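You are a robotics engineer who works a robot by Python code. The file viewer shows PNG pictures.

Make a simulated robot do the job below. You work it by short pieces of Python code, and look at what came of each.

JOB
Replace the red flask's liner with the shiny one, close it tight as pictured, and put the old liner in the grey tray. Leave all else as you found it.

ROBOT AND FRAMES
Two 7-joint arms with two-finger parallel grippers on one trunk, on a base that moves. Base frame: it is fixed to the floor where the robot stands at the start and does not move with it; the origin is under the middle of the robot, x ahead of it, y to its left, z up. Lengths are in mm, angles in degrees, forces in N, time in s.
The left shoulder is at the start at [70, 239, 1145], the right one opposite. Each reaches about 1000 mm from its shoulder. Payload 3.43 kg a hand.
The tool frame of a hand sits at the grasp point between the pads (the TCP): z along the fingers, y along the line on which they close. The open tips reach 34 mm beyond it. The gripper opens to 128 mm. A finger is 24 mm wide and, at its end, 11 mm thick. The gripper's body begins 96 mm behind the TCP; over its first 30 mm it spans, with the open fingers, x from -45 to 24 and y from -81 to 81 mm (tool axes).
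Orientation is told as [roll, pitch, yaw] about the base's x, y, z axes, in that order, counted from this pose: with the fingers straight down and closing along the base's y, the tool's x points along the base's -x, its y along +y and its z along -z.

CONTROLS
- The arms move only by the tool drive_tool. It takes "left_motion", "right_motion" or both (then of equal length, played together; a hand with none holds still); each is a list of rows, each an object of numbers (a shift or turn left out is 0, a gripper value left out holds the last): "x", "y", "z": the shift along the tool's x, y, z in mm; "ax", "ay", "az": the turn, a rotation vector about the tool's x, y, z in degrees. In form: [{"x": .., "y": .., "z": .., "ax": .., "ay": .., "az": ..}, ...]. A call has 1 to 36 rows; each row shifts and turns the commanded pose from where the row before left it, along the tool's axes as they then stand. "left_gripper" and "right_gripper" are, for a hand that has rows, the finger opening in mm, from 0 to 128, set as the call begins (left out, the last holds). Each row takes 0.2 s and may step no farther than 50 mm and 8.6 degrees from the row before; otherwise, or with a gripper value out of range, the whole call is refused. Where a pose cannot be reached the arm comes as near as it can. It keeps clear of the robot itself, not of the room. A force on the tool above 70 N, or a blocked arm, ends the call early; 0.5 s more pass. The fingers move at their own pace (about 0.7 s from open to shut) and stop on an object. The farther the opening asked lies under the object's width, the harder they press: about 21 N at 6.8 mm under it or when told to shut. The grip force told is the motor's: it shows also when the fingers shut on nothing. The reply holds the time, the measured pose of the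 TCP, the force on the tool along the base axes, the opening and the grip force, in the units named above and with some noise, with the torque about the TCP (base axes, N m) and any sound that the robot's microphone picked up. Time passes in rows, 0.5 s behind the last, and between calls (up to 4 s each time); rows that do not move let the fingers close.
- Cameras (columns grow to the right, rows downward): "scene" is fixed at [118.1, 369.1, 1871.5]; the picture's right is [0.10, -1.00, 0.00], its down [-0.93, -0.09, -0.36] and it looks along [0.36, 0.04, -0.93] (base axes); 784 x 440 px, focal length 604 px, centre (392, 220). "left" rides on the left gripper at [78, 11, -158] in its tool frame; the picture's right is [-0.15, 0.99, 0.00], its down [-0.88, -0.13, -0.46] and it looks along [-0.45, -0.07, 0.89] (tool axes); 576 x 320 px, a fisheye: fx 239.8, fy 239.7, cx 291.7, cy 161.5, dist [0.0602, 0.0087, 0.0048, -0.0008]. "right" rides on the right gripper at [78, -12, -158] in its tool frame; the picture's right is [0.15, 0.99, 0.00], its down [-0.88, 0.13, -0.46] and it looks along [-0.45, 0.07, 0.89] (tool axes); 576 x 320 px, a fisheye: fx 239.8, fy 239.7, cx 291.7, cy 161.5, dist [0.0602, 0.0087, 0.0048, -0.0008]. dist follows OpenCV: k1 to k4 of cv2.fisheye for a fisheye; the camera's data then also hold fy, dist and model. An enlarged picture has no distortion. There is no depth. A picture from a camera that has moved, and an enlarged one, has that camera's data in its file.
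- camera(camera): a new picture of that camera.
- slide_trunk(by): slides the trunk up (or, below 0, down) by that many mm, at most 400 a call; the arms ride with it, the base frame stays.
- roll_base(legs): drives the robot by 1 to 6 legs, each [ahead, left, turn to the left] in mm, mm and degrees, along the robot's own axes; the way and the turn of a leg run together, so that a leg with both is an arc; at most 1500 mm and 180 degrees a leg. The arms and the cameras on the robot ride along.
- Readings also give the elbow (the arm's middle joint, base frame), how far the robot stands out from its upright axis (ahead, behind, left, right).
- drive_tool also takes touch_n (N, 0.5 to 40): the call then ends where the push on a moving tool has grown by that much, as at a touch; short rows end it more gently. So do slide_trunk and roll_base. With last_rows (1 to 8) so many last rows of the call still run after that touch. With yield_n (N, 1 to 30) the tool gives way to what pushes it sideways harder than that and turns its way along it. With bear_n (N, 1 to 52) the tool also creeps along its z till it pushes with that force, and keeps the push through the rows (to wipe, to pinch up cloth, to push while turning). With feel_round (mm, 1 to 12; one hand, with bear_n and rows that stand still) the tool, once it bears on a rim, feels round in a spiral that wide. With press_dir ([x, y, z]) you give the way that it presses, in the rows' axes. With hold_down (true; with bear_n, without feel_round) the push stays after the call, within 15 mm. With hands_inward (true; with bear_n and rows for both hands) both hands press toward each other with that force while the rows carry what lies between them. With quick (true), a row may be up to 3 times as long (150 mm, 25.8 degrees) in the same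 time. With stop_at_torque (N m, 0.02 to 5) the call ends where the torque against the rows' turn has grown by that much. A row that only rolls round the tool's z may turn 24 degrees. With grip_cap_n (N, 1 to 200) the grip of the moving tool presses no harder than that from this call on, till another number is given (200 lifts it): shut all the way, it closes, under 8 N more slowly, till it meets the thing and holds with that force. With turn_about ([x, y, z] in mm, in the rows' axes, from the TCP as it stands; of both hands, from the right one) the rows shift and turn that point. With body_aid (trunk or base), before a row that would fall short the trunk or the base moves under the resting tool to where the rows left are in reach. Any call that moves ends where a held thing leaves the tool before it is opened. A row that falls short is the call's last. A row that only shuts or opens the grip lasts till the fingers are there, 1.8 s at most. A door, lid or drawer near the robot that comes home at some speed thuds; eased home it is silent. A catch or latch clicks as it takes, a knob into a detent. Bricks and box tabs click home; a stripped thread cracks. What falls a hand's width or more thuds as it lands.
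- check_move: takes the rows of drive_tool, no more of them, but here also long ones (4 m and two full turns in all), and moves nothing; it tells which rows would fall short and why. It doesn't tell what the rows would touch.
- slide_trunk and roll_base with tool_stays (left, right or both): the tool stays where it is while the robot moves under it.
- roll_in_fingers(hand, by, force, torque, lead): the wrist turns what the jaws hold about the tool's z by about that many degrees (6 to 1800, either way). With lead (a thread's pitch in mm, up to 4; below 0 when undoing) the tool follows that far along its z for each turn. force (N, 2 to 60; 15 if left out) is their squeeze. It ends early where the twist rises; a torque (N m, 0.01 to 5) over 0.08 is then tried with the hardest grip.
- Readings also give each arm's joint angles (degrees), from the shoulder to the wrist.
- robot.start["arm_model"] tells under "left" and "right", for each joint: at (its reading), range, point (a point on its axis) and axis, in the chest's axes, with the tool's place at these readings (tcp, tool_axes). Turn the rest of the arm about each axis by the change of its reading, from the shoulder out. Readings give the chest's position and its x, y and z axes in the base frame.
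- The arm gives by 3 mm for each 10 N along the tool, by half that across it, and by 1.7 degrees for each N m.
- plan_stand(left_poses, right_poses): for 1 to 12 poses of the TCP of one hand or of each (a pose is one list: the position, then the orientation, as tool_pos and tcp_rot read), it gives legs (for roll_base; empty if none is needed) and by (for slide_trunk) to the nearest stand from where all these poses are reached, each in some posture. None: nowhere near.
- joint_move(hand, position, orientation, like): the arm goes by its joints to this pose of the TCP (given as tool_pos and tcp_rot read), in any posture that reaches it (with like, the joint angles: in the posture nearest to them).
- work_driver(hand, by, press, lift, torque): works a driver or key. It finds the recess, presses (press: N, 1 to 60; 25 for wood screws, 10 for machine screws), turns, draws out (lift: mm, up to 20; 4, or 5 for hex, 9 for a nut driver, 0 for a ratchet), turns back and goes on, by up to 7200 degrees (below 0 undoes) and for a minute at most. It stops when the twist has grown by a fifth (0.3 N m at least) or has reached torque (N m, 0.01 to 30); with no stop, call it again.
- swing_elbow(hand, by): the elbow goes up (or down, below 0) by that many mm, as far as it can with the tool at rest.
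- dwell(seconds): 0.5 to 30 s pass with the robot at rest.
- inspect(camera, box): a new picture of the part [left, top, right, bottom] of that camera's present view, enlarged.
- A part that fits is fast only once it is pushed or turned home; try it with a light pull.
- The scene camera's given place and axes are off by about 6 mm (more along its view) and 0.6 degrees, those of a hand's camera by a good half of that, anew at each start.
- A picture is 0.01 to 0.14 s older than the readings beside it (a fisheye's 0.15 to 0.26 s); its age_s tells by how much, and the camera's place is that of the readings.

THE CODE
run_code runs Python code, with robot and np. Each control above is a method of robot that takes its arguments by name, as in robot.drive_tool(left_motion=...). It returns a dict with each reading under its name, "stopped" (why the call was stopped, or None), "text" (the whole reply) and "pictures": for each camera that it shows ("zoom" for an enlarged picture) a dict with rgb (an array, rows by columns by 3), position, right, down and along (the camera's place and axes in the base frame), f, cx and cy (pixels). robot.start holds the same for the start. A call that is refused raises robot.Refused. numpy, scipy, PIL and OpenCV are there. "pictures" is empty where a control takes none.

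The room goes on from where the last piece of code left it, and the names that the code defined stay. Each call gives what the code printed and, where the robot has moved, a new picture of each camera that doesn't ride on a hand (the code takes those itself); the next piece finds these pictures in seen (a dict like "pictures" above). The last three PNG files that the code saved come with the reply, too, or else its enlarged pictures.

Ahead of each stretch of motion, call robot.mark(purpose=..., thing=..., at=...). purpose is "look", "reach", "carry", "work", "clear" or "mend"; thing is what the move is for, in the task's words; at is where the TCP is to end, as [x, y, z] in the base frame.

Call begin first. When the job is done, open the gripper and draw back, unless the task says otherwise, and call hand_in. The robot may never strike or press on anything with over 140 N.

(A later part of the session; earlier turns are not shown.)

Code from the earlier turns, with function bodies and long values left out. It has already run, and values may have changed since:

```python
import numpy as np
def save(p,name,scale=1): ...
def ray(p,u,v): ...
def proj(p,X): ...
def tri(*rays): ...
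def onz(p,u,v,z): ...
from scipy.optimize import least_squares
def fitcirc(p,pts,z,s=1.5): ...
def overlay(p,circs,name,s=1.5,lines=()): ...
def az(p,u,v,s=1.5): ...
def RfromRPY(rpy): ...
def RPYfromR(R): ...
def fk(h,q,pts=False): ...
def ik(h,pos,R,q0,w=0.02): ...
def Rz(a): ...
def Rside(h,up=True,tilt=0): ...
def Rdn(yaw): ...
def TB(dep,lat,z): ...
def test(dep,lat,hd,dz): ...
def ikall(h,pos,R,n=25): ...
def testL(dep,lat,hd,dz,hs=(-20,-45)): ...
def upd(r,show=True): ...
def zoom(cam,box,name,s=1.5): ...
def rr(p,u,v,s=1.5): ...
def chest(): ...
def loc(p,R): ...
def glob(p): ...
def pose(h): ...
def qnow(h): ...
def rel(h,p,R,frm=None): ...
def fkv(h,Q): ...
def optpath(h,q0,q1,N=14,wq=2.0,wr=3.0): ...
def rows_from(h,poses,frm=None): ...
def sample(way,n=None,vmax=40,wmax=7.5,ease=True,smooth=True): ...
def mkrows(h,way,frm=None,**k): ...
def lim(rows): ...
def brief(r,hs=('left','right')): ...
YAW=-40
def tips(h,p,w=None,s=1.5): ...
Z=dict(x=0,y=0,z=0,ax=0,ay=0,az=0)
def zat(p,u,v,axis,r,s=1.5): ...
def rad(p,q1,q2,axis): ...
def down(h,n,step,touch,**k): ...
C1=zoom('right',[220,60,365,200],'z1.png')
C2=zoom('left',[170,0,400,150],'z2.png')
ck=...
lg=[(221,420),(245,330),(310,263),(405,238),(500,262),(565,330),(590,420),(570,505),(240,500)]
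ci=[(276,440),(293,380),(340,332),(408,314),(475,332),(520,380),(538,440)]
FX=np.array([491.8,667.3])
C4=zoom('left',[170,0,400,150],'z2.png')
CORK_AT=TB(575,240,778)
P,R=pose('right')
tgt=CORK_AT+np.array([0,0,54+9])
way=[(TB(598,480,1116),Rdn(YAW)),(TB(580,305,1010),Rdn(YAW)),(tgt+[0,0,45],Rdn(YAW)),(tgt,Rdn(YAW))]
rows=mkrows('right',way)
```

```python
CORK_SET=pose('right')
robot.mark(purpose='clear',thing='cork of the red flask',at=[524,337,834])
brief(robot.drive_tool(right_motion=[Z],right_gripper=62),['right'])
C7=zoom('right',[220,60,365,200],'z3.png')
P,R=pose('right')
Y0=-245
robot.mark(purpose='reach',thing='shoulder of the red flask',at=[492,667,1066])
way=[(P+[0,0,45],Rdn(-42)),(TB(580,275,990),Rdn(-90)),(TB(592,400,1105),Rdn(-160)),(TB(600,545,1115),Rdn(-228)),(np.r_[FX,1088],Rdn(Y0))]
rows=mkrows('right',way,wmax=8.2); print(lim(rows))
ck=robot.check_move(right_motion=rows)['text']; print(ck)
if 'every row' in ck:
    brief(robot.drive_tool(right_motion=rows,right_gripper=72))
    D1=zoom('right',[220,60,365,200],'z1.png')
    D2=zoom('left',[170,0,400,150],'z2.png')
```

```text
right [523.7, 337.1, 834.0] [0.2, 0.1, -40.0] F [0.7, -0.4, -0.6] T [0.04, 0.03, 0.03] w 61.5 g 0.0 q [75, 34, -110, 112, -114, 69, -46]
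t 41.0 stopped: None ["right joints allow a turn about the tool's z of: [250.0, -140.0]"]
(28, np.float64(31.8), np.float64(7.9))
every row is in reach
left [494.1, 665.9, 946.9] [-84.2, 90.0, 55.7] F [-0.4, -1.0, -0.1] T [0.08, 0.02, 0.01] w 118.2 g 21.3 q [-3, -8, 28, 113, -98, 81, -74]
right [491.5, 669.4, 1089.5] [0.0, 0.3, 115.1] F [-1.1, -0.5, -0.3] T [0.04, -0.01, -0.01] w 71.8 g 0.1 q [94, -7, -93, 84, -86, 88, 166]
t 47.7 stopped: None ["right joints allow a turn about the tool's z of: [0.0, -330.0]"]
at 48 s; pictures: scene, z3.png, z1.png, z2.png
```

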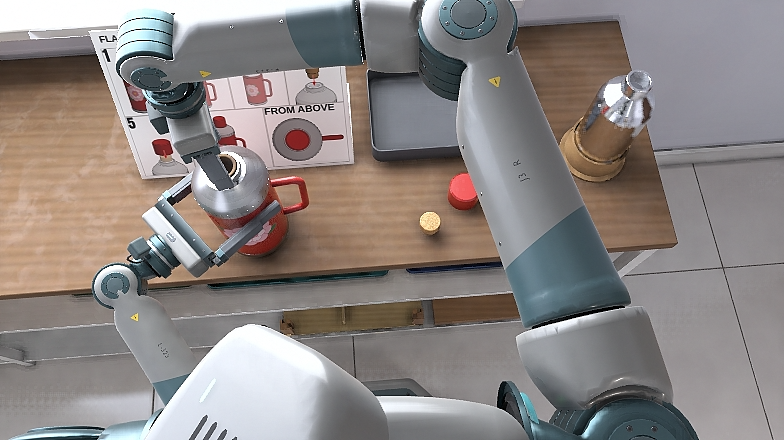

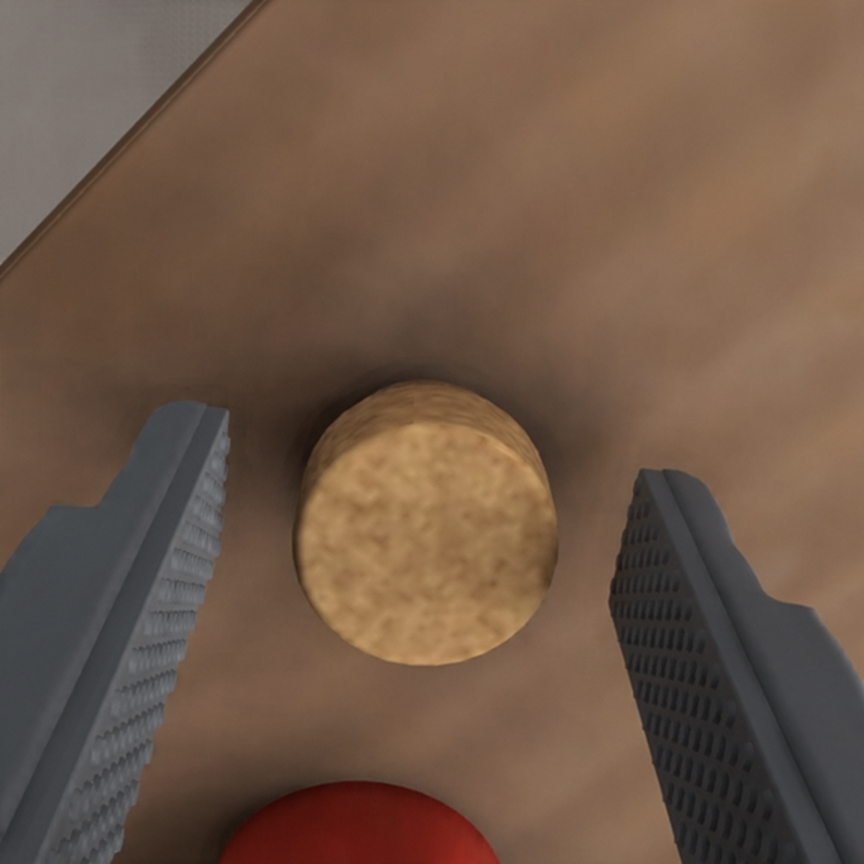

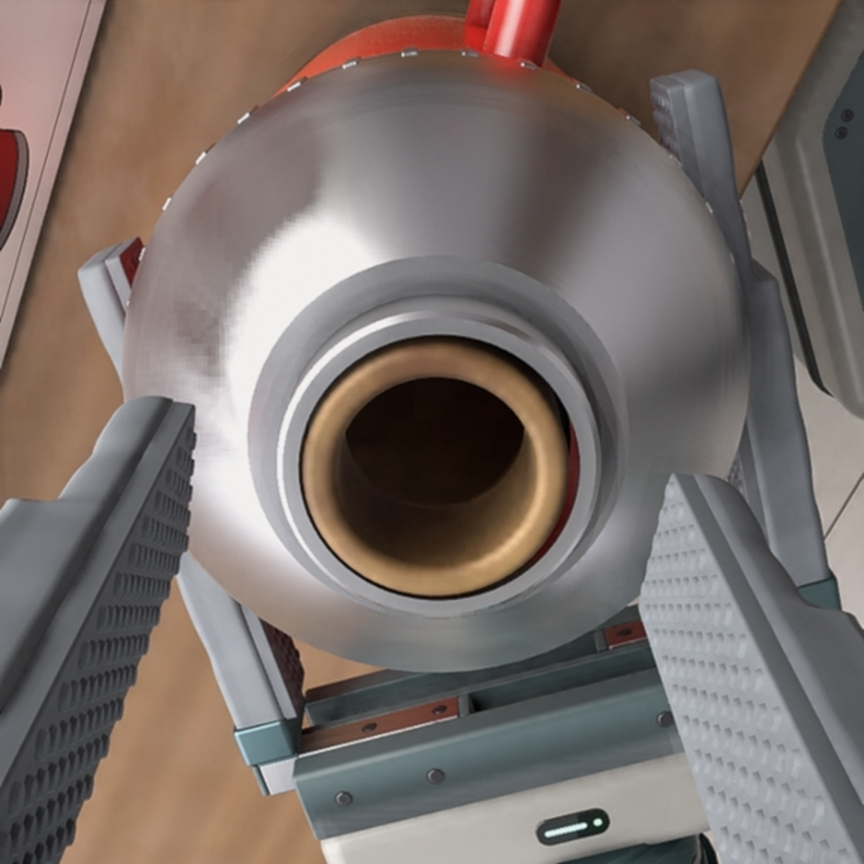

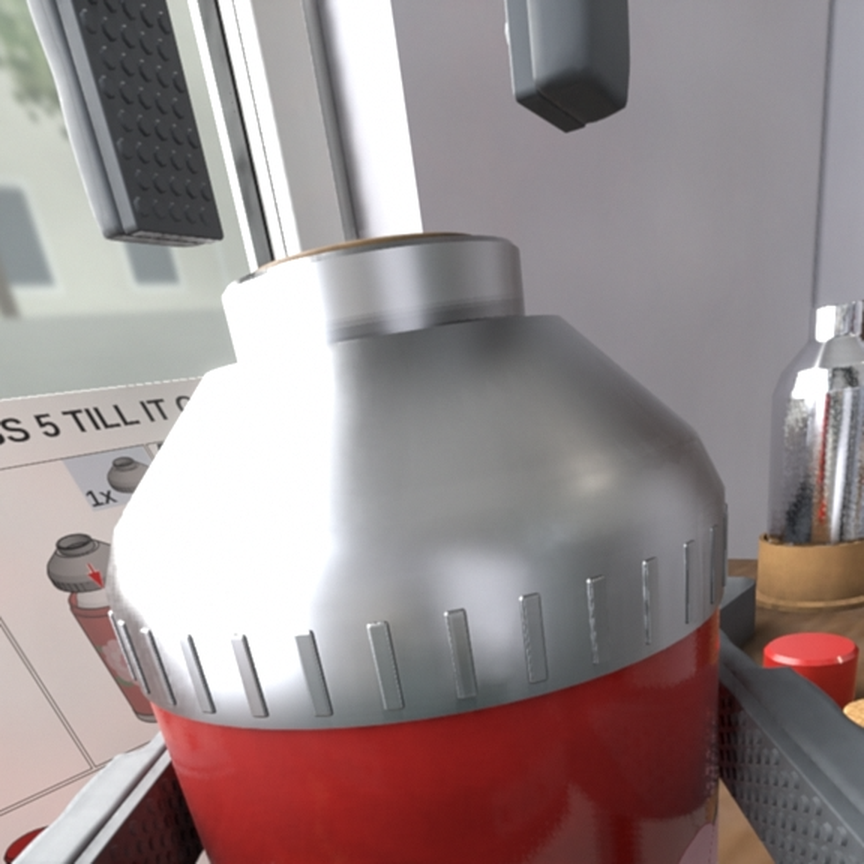

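```python
def refine(p,c,z,r,dr=1.5,n=72,mask=None,sign=0):
    """snap a projected circle to the strongest radial edge; returns fitted centre/radius"""
    from scipy.ndimage import map_coordinates,gaussian_filter
    im=np.stack([gaussian_filter(p['rgb'][...,k].astype(float),0.8) for k in range(3)],-1); pts=[]
    for t in np.linspace(0,2*np.pi,n,endpoint=False):
        rs=np.arange(r-dr,r+dr,0.05); X=np.stack([c[0]+rs*np.cos(t),c[1]+rs*np.sin(t),z+0*rs],1); q=proj(p,X)
        if q.min()<2 or q[:,0].max()>im.shape[1]-3 or q[:,1].max()>im.shape[0]-3: continue
        v=np.stack([map_coordinates(im[...,k],[q[:,1]-0.5,q[:,0]-0.5],order=1) for k in range(3)],1)
        g=np.gradient(v,axis=0); g=np.linalg.norm(g,axis=1) if sign==0 else sign*g.sum(1)
        i=np.argmax(g)
        if 1<i<len(rs)-2 and g[i]>0.6: pts.append(X[i,:2])
    P=np.array(pts); f=lambda q:np.hypot(P[:,0]-q[0],P[:,1]-q[1])-q[2]
    o=least_squares(f,[c[0],c[1],r],loss='cauchy',f_scale=0.15); return o.x,len(P),round(float(np.median(np.abs(o.fun))),2)
lgD=[(247,440),(270,355),(340,282),(440,255),(535,280),(603,350),(629,445),(610,525),(265,515)]
ciD=[(299,465),(318,400),(370,352),(440,335),(510,355),(560,402),(579,470),(560,535),(505,585),(440,601),(370,583),(318,535)]
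for z in (1027,1030,1033): print('ledge',z,fitcirc(D1,lgD,z),fitcirc(C1,lg,z))
for z in (1039,1042,1045): print('collar in',z,fitcirc(D1,ciD,z),fitcirc(C1,ci,z))
print(refine(D1,fitcirc(D1,ciD,1042)[0],1042,22.5,1,sign=1),refine(C1,fitcirc(C1,ci,1042)[0],1042,22.5,1,sign=1))
print(pose('right')[0])
```

```text
ledge 1027 (array([491.08, 668.89,  33.68]), np.float64(0.47304844208213126)) (array([493.13, 665.96,  33.92]), np.float64(0.35812654461501126))
ledge 1030 (array([491.68, 668.03,  33.23]), np.float64(0.4666558956402582)) (array([492.31, 666.54,  33.48]), np.float64(0.35349160236977184))
ledge 1033 (array([492.29, 667.17,  32.77]), np.float64(0.46026334918904155)) (array([491.49, 667.13,  33.04]), np.float64(0.34885666006131544))
collar in 1039 (array([491.19, 668.87,  23.55]), np.float64(0.19105032178014625)) (array([492.38, 667.  ,  22.72]), np.float64(0.22728392957537125))
collar in 1042 (array([491.83, 667.96,  23.21]), np.float64(0.1883210316239996)) (array([491.52, 667.6 ,  22.41]), np.float64(0.22418178313494508))
collar in 1045 (array([492.47, 667.05,  22.87]), np.float64(0.1855917414354593)) (array([490.66, 668.21,  22.1 ]), np.float64(0.22107963667837183))
(array([491.83, 667.87,  23.26]), 57, 0.02) (array([491.63, 667.28,  22.74]), 51, 0.18)
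[ 491.5  669.4 1089.5]
at 48 s; pictures: none, as the robot has not moved
```

```python
FX=np.array([491.8,667.6])
rows=mkrows('right',[(np.r_[FX,1067],Rdn(Y0+1))],n=3)
brief(robot.drive_tool(right_motion=rows,right_gripper=64),['right'])
D3=zoom('left',[170,0,400,150],'z1.png')
```

```text
right [492.0, 667.0, 1065.7] [-0.1, 0.0, 115.6] F [-0.5, 0.2, 0.8] T [-0.02, 0.01, 0.02] w 63.7 g 0.1 q [92, -7, -94, 85, -88, 86, 166]
t 48.8 stopped: None ["right joints allow a turn about the tool's z of: [10.0, -330.0]"]
at 49 s; pictures: scene, z1.png
```

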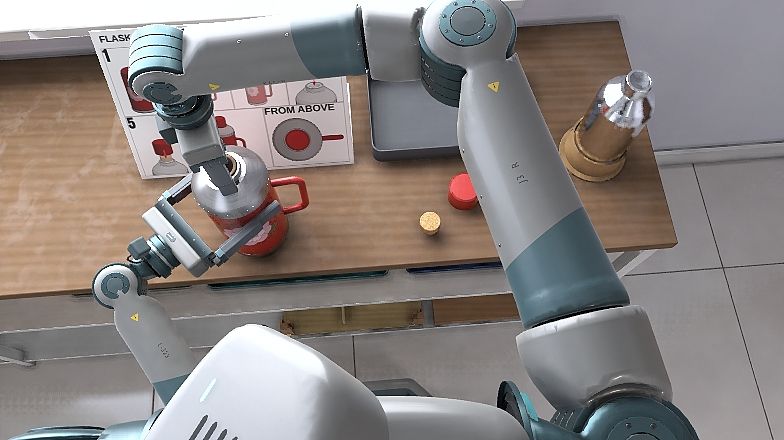

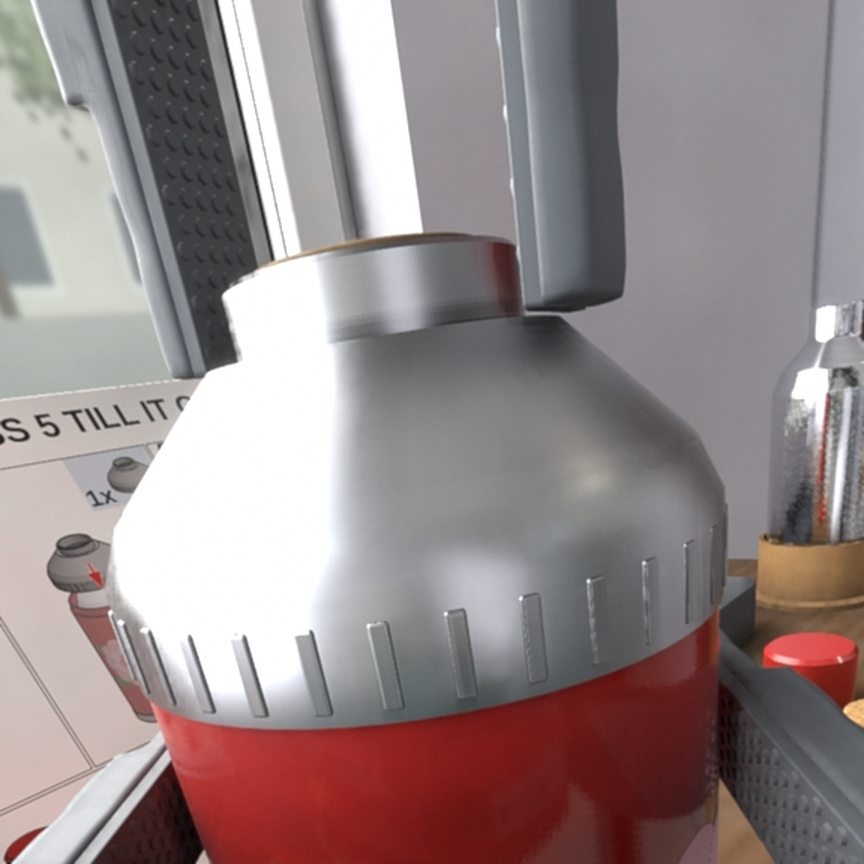

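```python
brief(robot.drive_tool(right_motion=[Z],right_gripper=0))
D4=zoom('left',[170,0,400,150],'z1.png')
SH_P0,SH_R0=pose('right')
robot.mark(purpose='work',thing='shoulder of the red flask (unscrew)',at=[492,667,1070])
brief(robot.drive_tool(right_motion=[dict(az=-2.5)]*2))
D5=zoom('left',[170,0,400,150],'z2.png')
```

```text
left [494.1, 666.0, 946.9] [-80.5, 90.0, 59.4] F [0.1, -1.5, 0.2] T [0.02, 0.0, -0.04] w 118.2 g 21.4 q [-3, -8, 28, 113, -98, 81, -74]
right [492.0, 667.0, 1065.7] [0.0, 0.0, 115.6] F [-0.2, -0.2, 0.1] T [0.04, -0.05, -0.01] w 52.8 g 21.1 q [92, -7, -94, 85, -88, 86, 166]
t 49.8 stopped: None ["right joints allow a turn about the tool's z of: [10.0, -330.0]"]
left [494.4, 666.2, 946.9] [-80.5, 89.9, 59.9] F [1.8, -1.0, 0.2] T [0.04, 0.01, 0.25] w 118.2 g 21.1 q [-3, -8, 28, 113, -98, 81, -74]
right [492.2, 667.3, 1065.8] [0.0, -0.1, 120.4] F [-1.1, -0.4, -0.7] T [0.05, -0.04, -0.35] w 52.8 g 20.5 q [92, -7, -94, 85, -88, 86, 162]
t 50.7 stopped: None ["right joints allow a turn about the tool's z of: [10.0, -330.0]"]
at 51 s; pictures: scene, z1.png, z2.png
```

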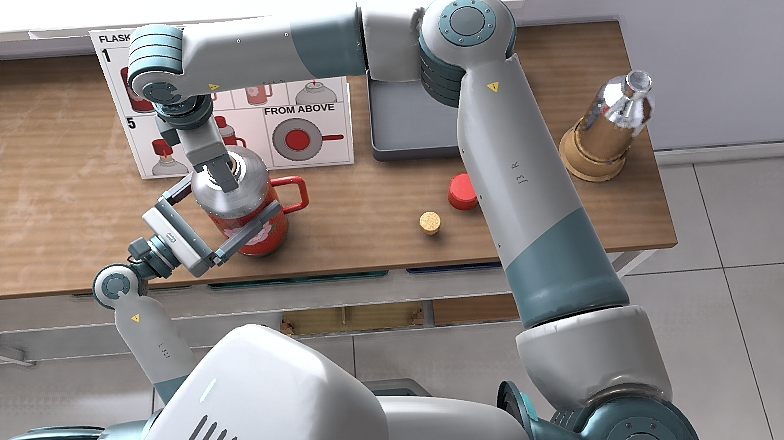

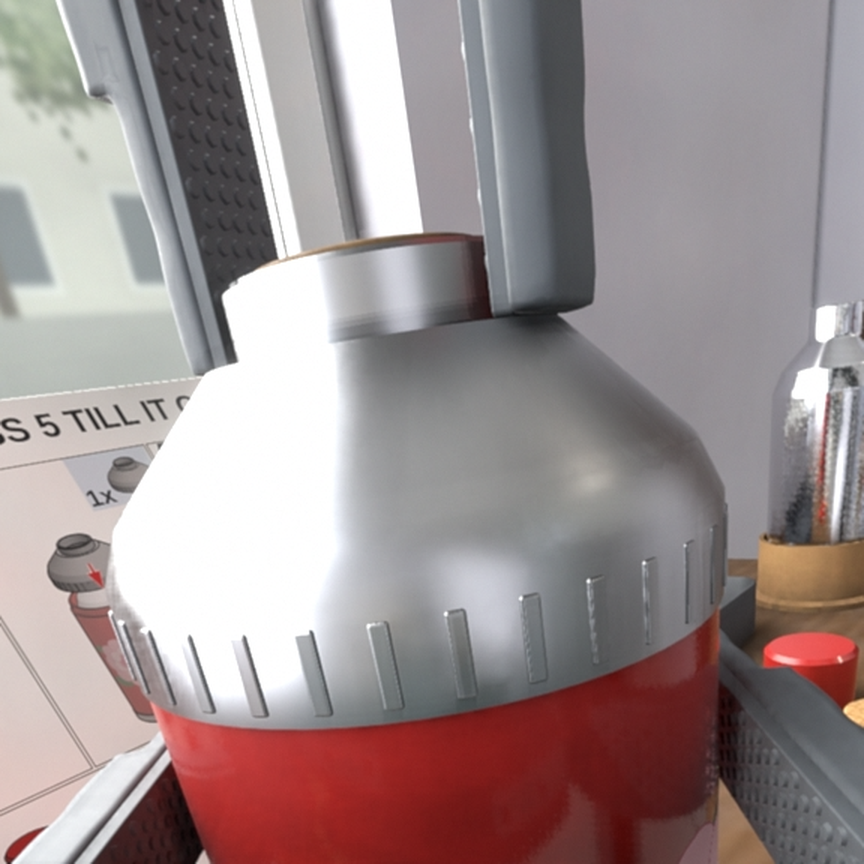

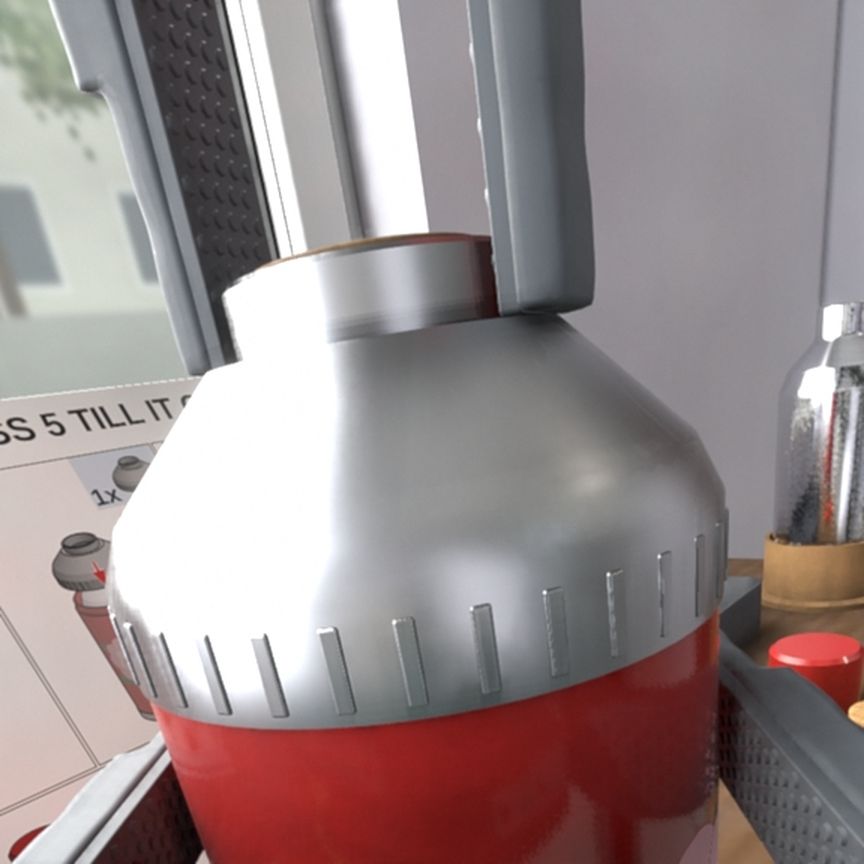

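```python
brief(robot.drive_tool(right_motion=[dict(az=-a,z=-a*4/360) for a in (5,8,12,15,15,15,15)]))
D6=zoom('left',[170,0,400,150],'z1.png')
```

```text
left [494.2, 665.9, 947.6] [-54.2, 89.8, 85.9] F [2.3, -0.1, 0.5] T [0.09, 0.04, 0.06] w 118.2 g 20.9 q [-3, -8, 28, 113, -98, 81, -74]
right [492.7, 668.4, 1065.1] [-0.1, 0.0, -154.3] F [-2.9, 1.9, -1.5] T [0.03, 0.0, -0.05] w 52.8 g 20.8 q [92, -7, -93, 85, -88, 87, 76]
t 52.6 stopped: None ["right joints allow a turn about the tool's z of: [100.0, -240.0]"]
at 53 s; pictures: scene, z1.png
```

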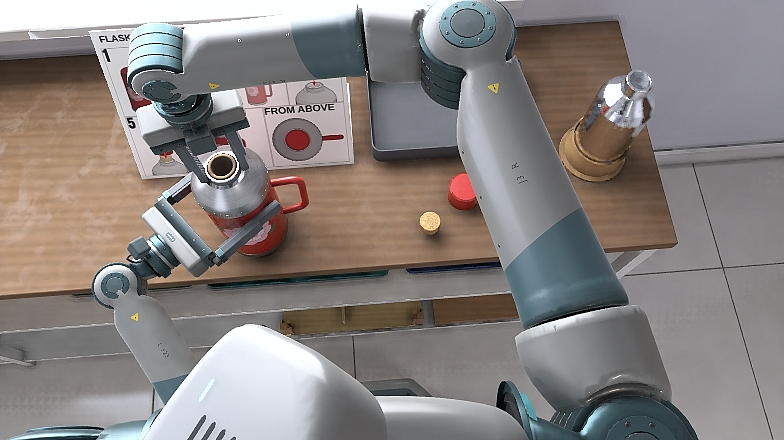

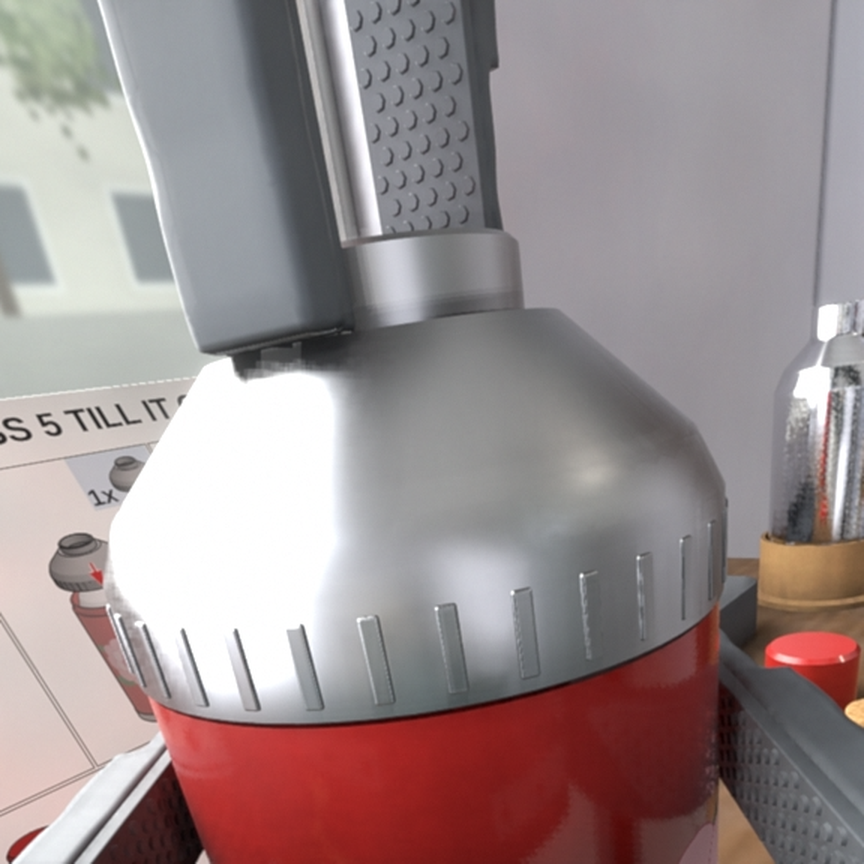

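```python
angs=[12,20,23,23,23,23,23,23,23,20,14,8]; print(sum(angs))
brief(robot.drive_tool(right_motion=[dict(az=-a,z=-a*5.5/360) for a in angs]))
D7=zoom('left',[170,0,400,150],'z1.png')
```

```text
235
left [494.4, 665.6, 947.7] [-20.6, 89.8, 119.5] F [2.0, -1.7, 2.0] T [0.09, 0.1, 0.06] w 118.2 g 21.0 q [-3, -8, 28, 113, -99, 81, -73]
right [491.2, 667.7, 1068.0] [0.1, 0.0, 80.8] F [-1.6, 1.5, -8.5] T [0.08, -0.03, -0.04] w 52.8 g 20.7 q [91, -7, -92, 85, -89, 88, -159]
t 55.4 stopped: None ["right joints allow a turn about the tool's z of: [330.0, -10.0]"]
at 55 s; pictures: scene, z1.png
```

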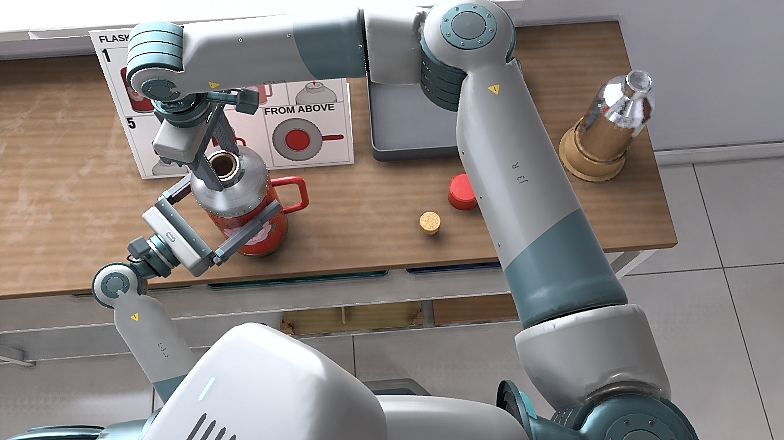

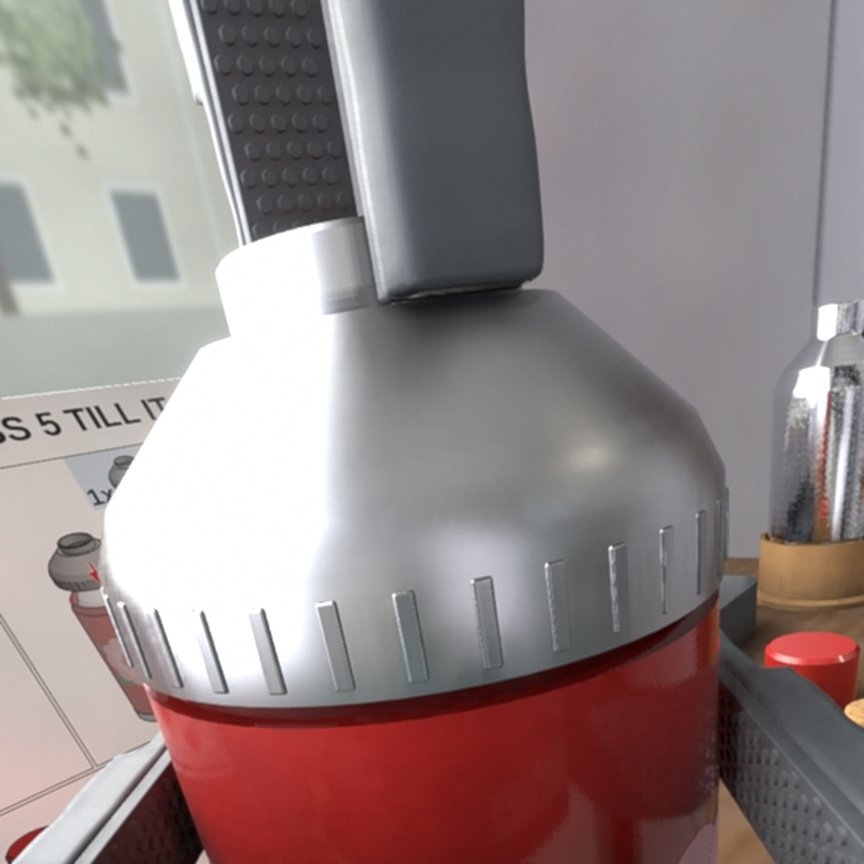

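```python
back=[0,6,16]+[23.5]*11+[20,15,9.5]; print(sum(back))
rows=[dict(az=a,z=1.2*a/325) for a in back]
brief(robot.drive_tool(right_motion=rows,right_gripper=63),['right'])
D8=zoom('left',[170,0,400,150],'z1.png')
D9=zoom('right',[220,60,365,200],'z2.png')
```

```text
325.0
right [493.4, 666.8, 1068.8] [0.0, 0.0, 115.6] F [0.1, -0.8, -0.4] T [-0.01, 0.02, 0.02] w 62.5 g 0.1 q [92, -7, -94, 85, -87, 86, 166]
t 60.5 stopped: None ["right joints allow a turn about the tool's z of: [10.0, -330.0]"]
at 61 s; pictures: scene, z1.png, z2.png
```

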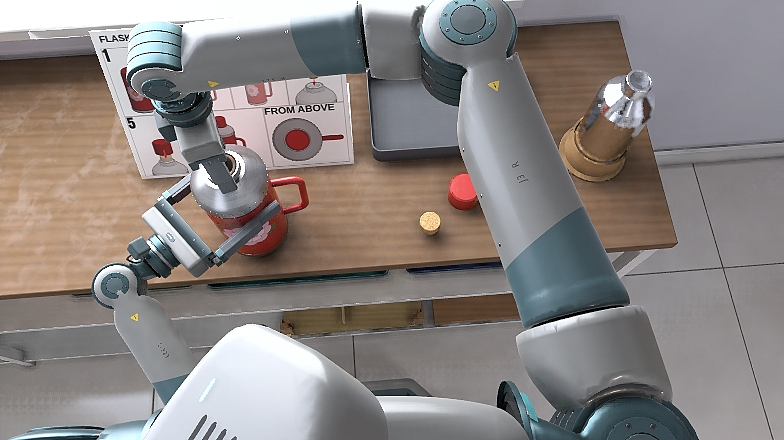

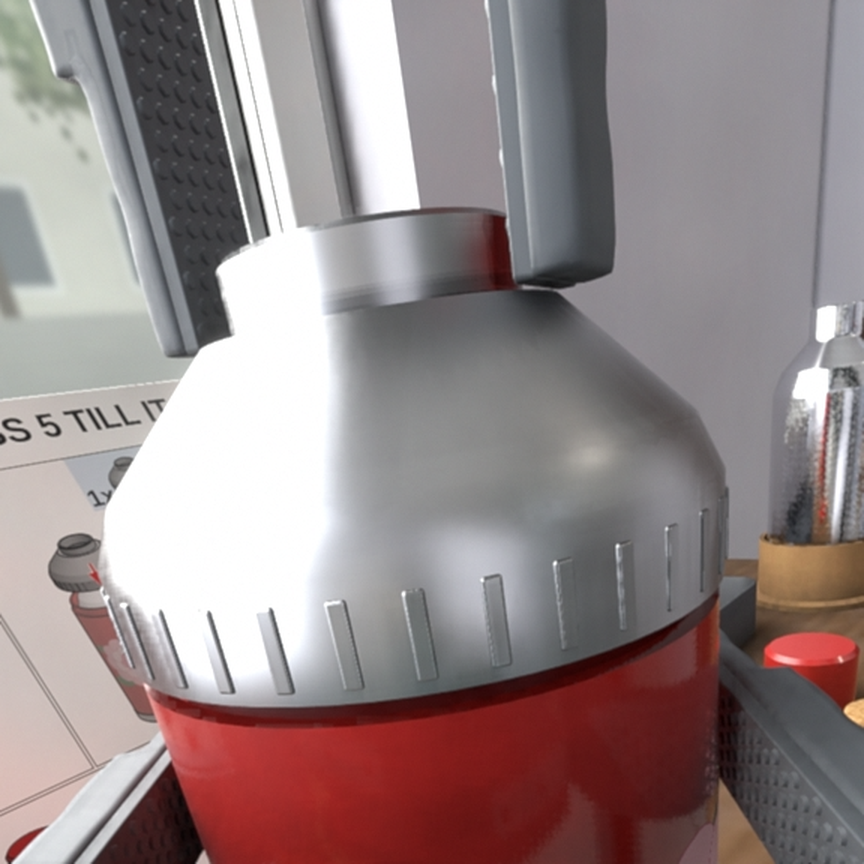

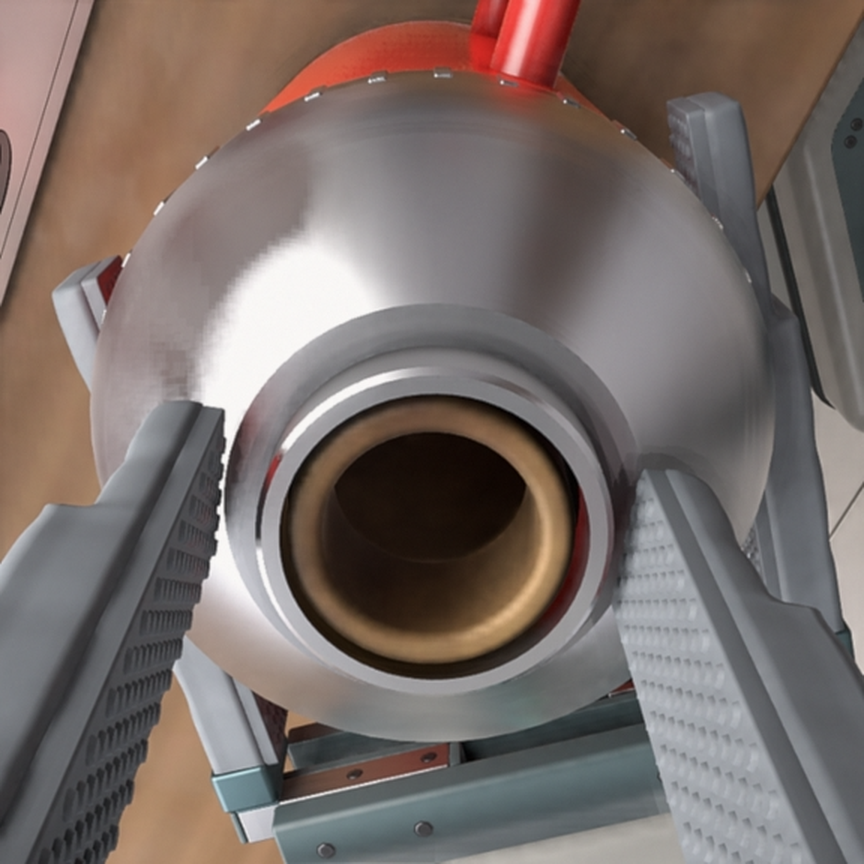

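```python
ci9=[(280,535),(300,462),(355,413),(432,394),(510,415),(567,468),(587,540),(567,612),(510,662),(432,680),(355,660),(300,608)]
c=refine(D9,fitcirc(D9,ci9,1046)[0],1046,23.2,1,sign=1); print(c)
P,R=pose('right'); d=R.T@(np.r_[c[0][:2],P[2]]-P); print(d)
brief(robot.drive_tool(right_motion=[dict(x=float(d[0])*0.7,y=float(d[1]))],right_gripper=0),['right'])
angs=[8,16,22,23,23,23,20,15,10]; print(sum(angs))
brief(robot.drive_tool(right_motion=[dict(az=-a,z=-a*(4/360+1.2/160)) for a in angs]))
D10=zoom('left',[170,0,400,150],'z1.png')
```

```text
(array([490.97, 667.33,  23.19]), 72, 0.03)
[-1.52  1.97  0.  ]
right [491.4, 667.2, 1068.3] [0.0, 0.0, 115.6] F [2.6, 1.3, 0.7] T [0.02, -0.07, 0.0] w 52.8 g 21.0 q [92, -7, -94, 85, -87, 86, 166]
t 61.5 stopped: None ["right joints allow a turn about the tool's z of: [10.0, -330.0]"]
160
left [492.4, 665.4, 945.8] [-82.4, 89.7, 57.4] F [-1.9, -1.2, 1.4] T [0.12, -0.08, -0.01] w 118.2 g 21.5 q [-3, -8, 28, 113, -98, 81, -74]
right [490.3, 667.8, 1070.5] [0.2, 0.4, -83.9] F [1.8, 2.3, -4.7] T [0.01, -0.02, -0.09] w 52.8 g 20.9 q [91, -7, -92, 86, -89, 88, 6]
t 63.9 stopped: None ["right joints allow a turn about the tool's z of: [170.0, -170.0]"]
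at 64 s; pictures: scene, z1.png
```

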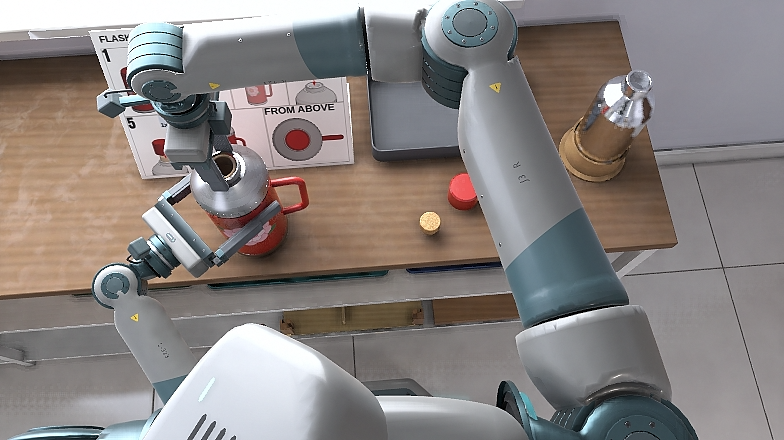

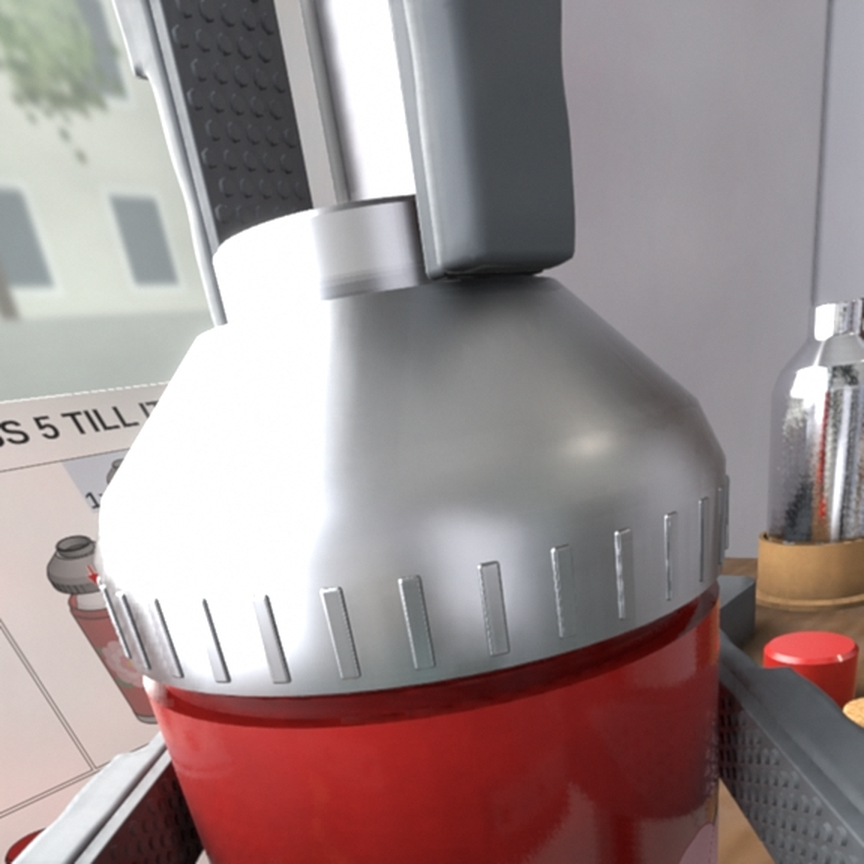

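```python
angs=[10,18,23,23,23,23,20,15,10]; print(sum(angs))
brief(robot.drive_tool(right_motion=[dict(az=-a,z=-a*(4/360+0.3/160)) for a in angs]))
D11=zoom('left',[170,0,400,150],'z1.png')
```

```text
165
left [493.4, 665.8, 946.0] [-112.9, 89.9, 27.0] F [-1.2, -0.9, 1.7] T [0.0, -0.05, 0.05] w 118.2 g 20.9 q [-3, -8, 28, 113, -98, 81, -74]
right [491.7, 666.6, 1071.9] [-0.1, 0.1, 80.8] F [1.6, -1.3, -6.0] T [0.03, -0.07, -0.04] w 52.8 g 20.9 q [91, -7, -91, 85, -89, 89, -159]
t 66.3 stopped: None ["right joints allow a turn about the tool's z of: [330.0, -10.0]"]
at 66 s; pictures: scene, z1.png
```

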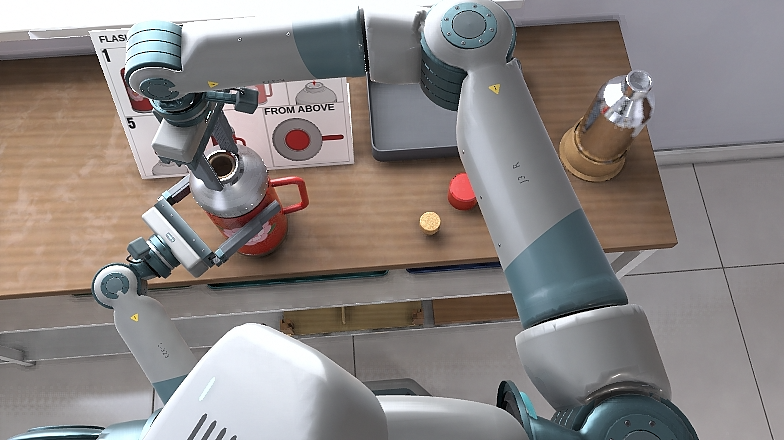

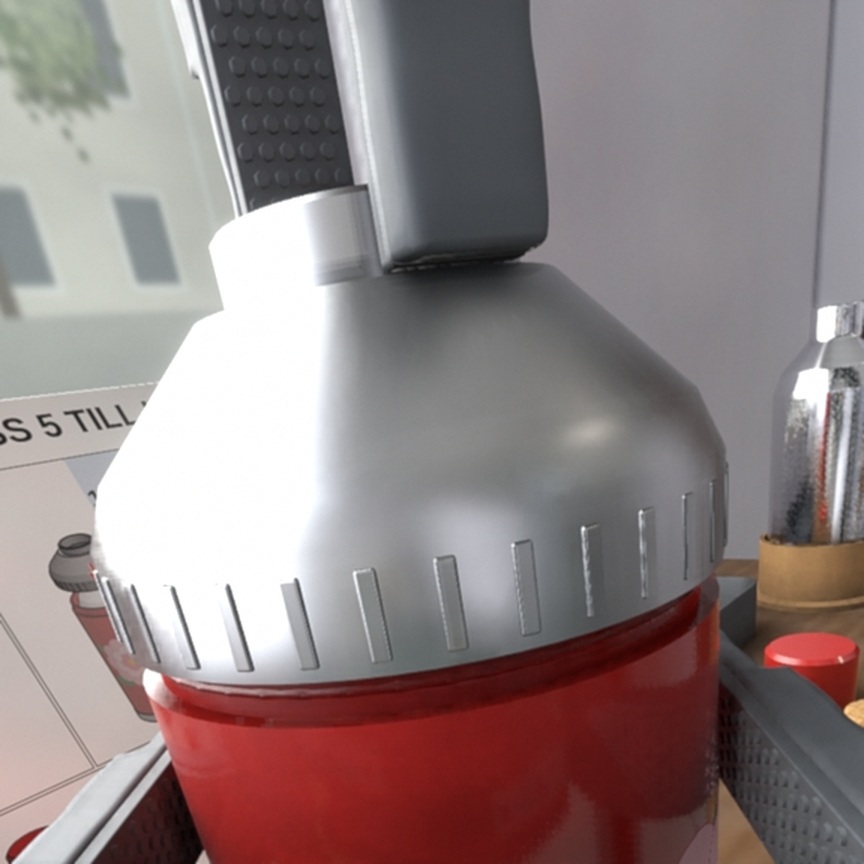

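```python
rows=[dict(az=a,z=1.0*a/325) for a in back]
brief(robot.drive_tool(right_motion=rows,right_gripper=63),['right'])
D9=zoom('right',[220,60,365,200],'z2.png')
c=refine(D9,fitcirc(D9,ci9,1049.5)[0],1049.5,23.2,1.5,sign=1); print(c)
P,R=pose('right'); d=R.T@(np.r_[c[0][:2],P[2]]-P); print(d)
brief(robot.drive_tool(right_motion=[dict(x=float(np.clip(d[0]+0.5,-2,2))*0.5,y=float(np.clip(d[1]-0.4,-2,2))*0.6)],right_gripper=0),['right'])
angs=[8,16,22,23,23,20,15,8]; print(sum(angs))
brief(robot.drive_tool(right_motion=[dict(az=-a,z=-a*(4/360+1.3/135)) for a in angs]))
D10=zoom('left',[170,0,400,150],'z1.png')
```

```text
right [491.8, 666.5, 1072.4] [-0.1, -0.1, 115.6] F [0.5, 0.7, 0.0] T [-0.02, -0.01, 0.02] w 62.9 g 0.2 q [93, -7, -94, 85, -87, 86, 166]
t 71.3 stopped: None ["right joints allow a turn about the tool's z of: [10.0, -330.0]"]
(array([492.14, 666.78,  23.14]), 40, 0.03)
[-0.11 -0.43  0.  ]
right [491.0, 668.1, 1071.0] [-0.1, 0.0, 115.6] F [1.9, -0.3, 0.0] T [0.01, -0.1, -0.03] w 51.9 g 20.8 q [93, -7, -94, 85, -87, 86, 167]
t 72.3 stopped: None ["right joints allow a turn about the tool's z of: [20.0, -330.0]"]
135
left [493.4, 665.7, 945.9] [-102.6, 89.8, 37.0] F [-0.3, 0.0, 0.8] T [0.04, 0.01, 0.0] w 118.2 g 21.1 q [-3, -8, 28, 113, -98, 81, -74]
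right [491.4, 666.9, 1075.3] [0.0, -0.1, -109.1] F [0.0, 0.5, -0.8] T [0.02, -0.01, -0.01] w 51.9 g 20.8 q [92, -7, -92, 85, -88, 88, 31]
t 74.6 stopped: None ["right joints allow a turn about the tool's z of: [140.0, -200.0]"]
at 75 s; pictures: scene, z2.png, z1.png
```

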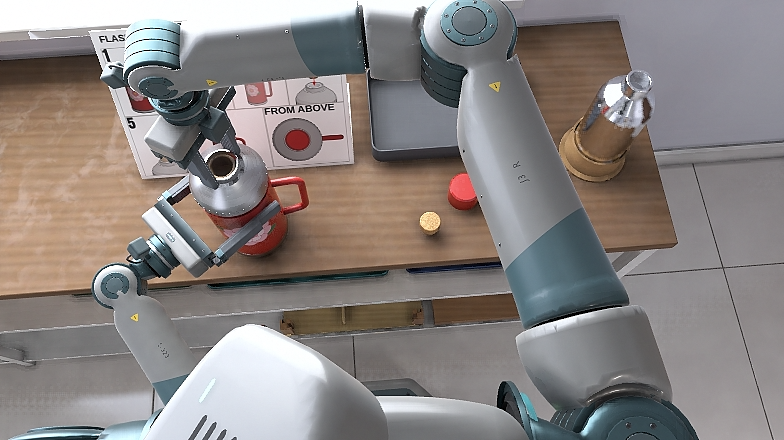

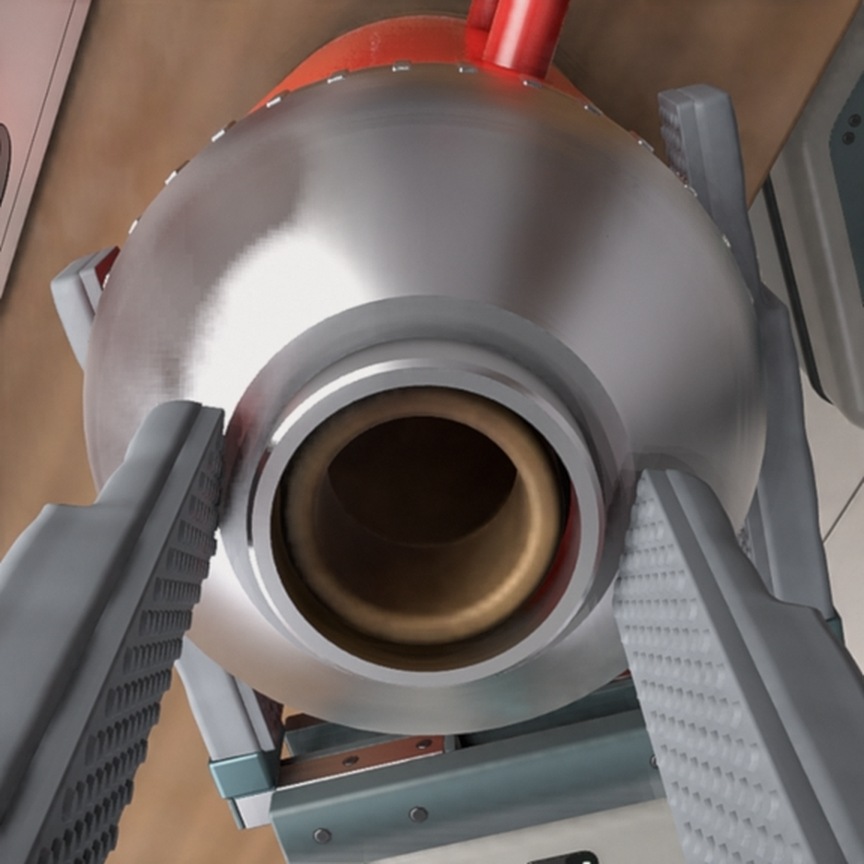

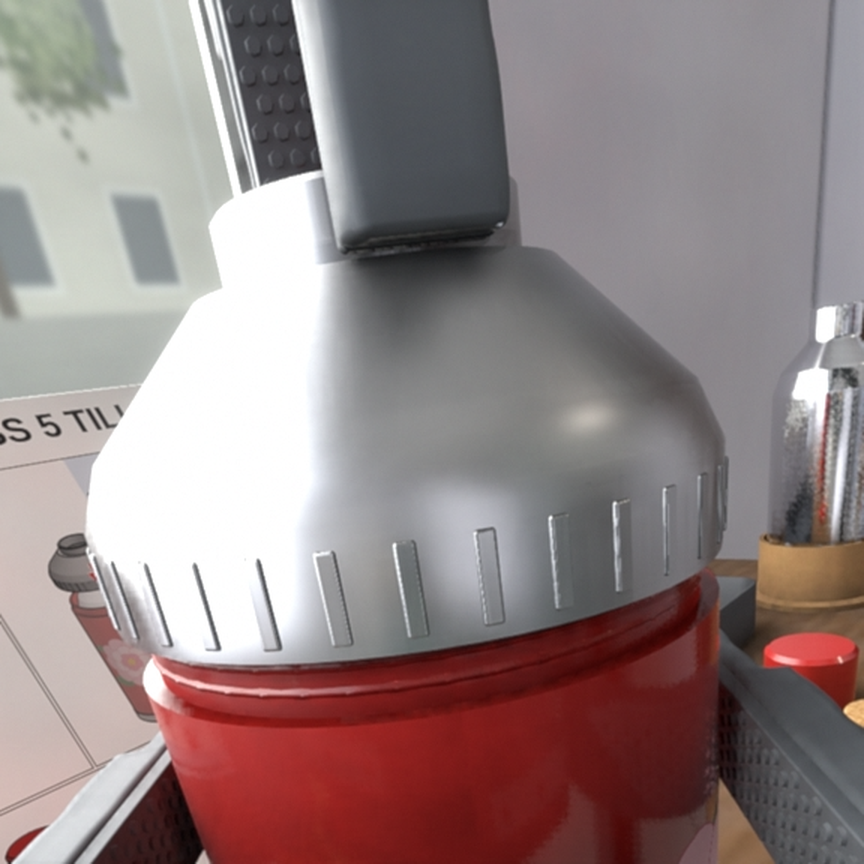

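```python
SH_FREE=pose('right')
robot.mark(purpose='carry',thing='shoulder of the red flask',at=(TB(640,335,862)).round().tolist())
r=brief(robot.drive_tool(right_motion=[dict(z=-d,az=-a) for d,a in ((1.5,6),(3,8),(4.5,8))],touch_n=8))
if not r['stopped']:
    P,R=pose('right')
    brief(robot.drive_tool(right_motion=mkrows('right',[(np.r_[P[:2],1142],Rdn(YAW))],vmax=12)))
E1=zoom('left',[170,0,400,150],'z1.png')
E2=zoom('right',[200,40,385,220],'z2.png')
```

```text
left [493.4, 665.7, 945.9] [-102.8, 89.9, 37.2] F [0.8, -0.6, 0.4] T [-0.02, -0.04, 0.01] w 118.2 g 20.6 q [-3, -8, 28, 113, -98, 81, -74]
right [491.7, 667.7, 1083.5] [-0.1, 0.1, -87.4] F [-0.5, 0.8, -0.9] T [-0.01, -0.01, 0.01] w 51.9 g 21.3 q [92, -7, -91, 85, -88, 89, 9]
t 75.9 stopped: None ["right joints allow a turn about the tool's z of: [160.0, -180.0]"]
left [493.4, 665.7, 945.9] [-104.3, 89.9, 35.6] F [-0.1, -0.4, -0.5] T [0.06, -0.03, 0.01] w 118.2 g 20.7 q [-3, -8, 28, 113, -98, 81, -74]
right [492.3, 666.6, 1143.1] [0.1, 0.0, -39.9] F [0.3, -0.1, -1.0] T [-0.01, 0.01, 0.02] w 51.9 g 21.1 q [96, -7, -86, 84, -84, 93, -38]
t 77.8 stopped: None ["right joints allow a turn about the tool's z of: [210.0, -130.0]"]
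at 78 s; pictures: scene, z1.png, z2.png
```

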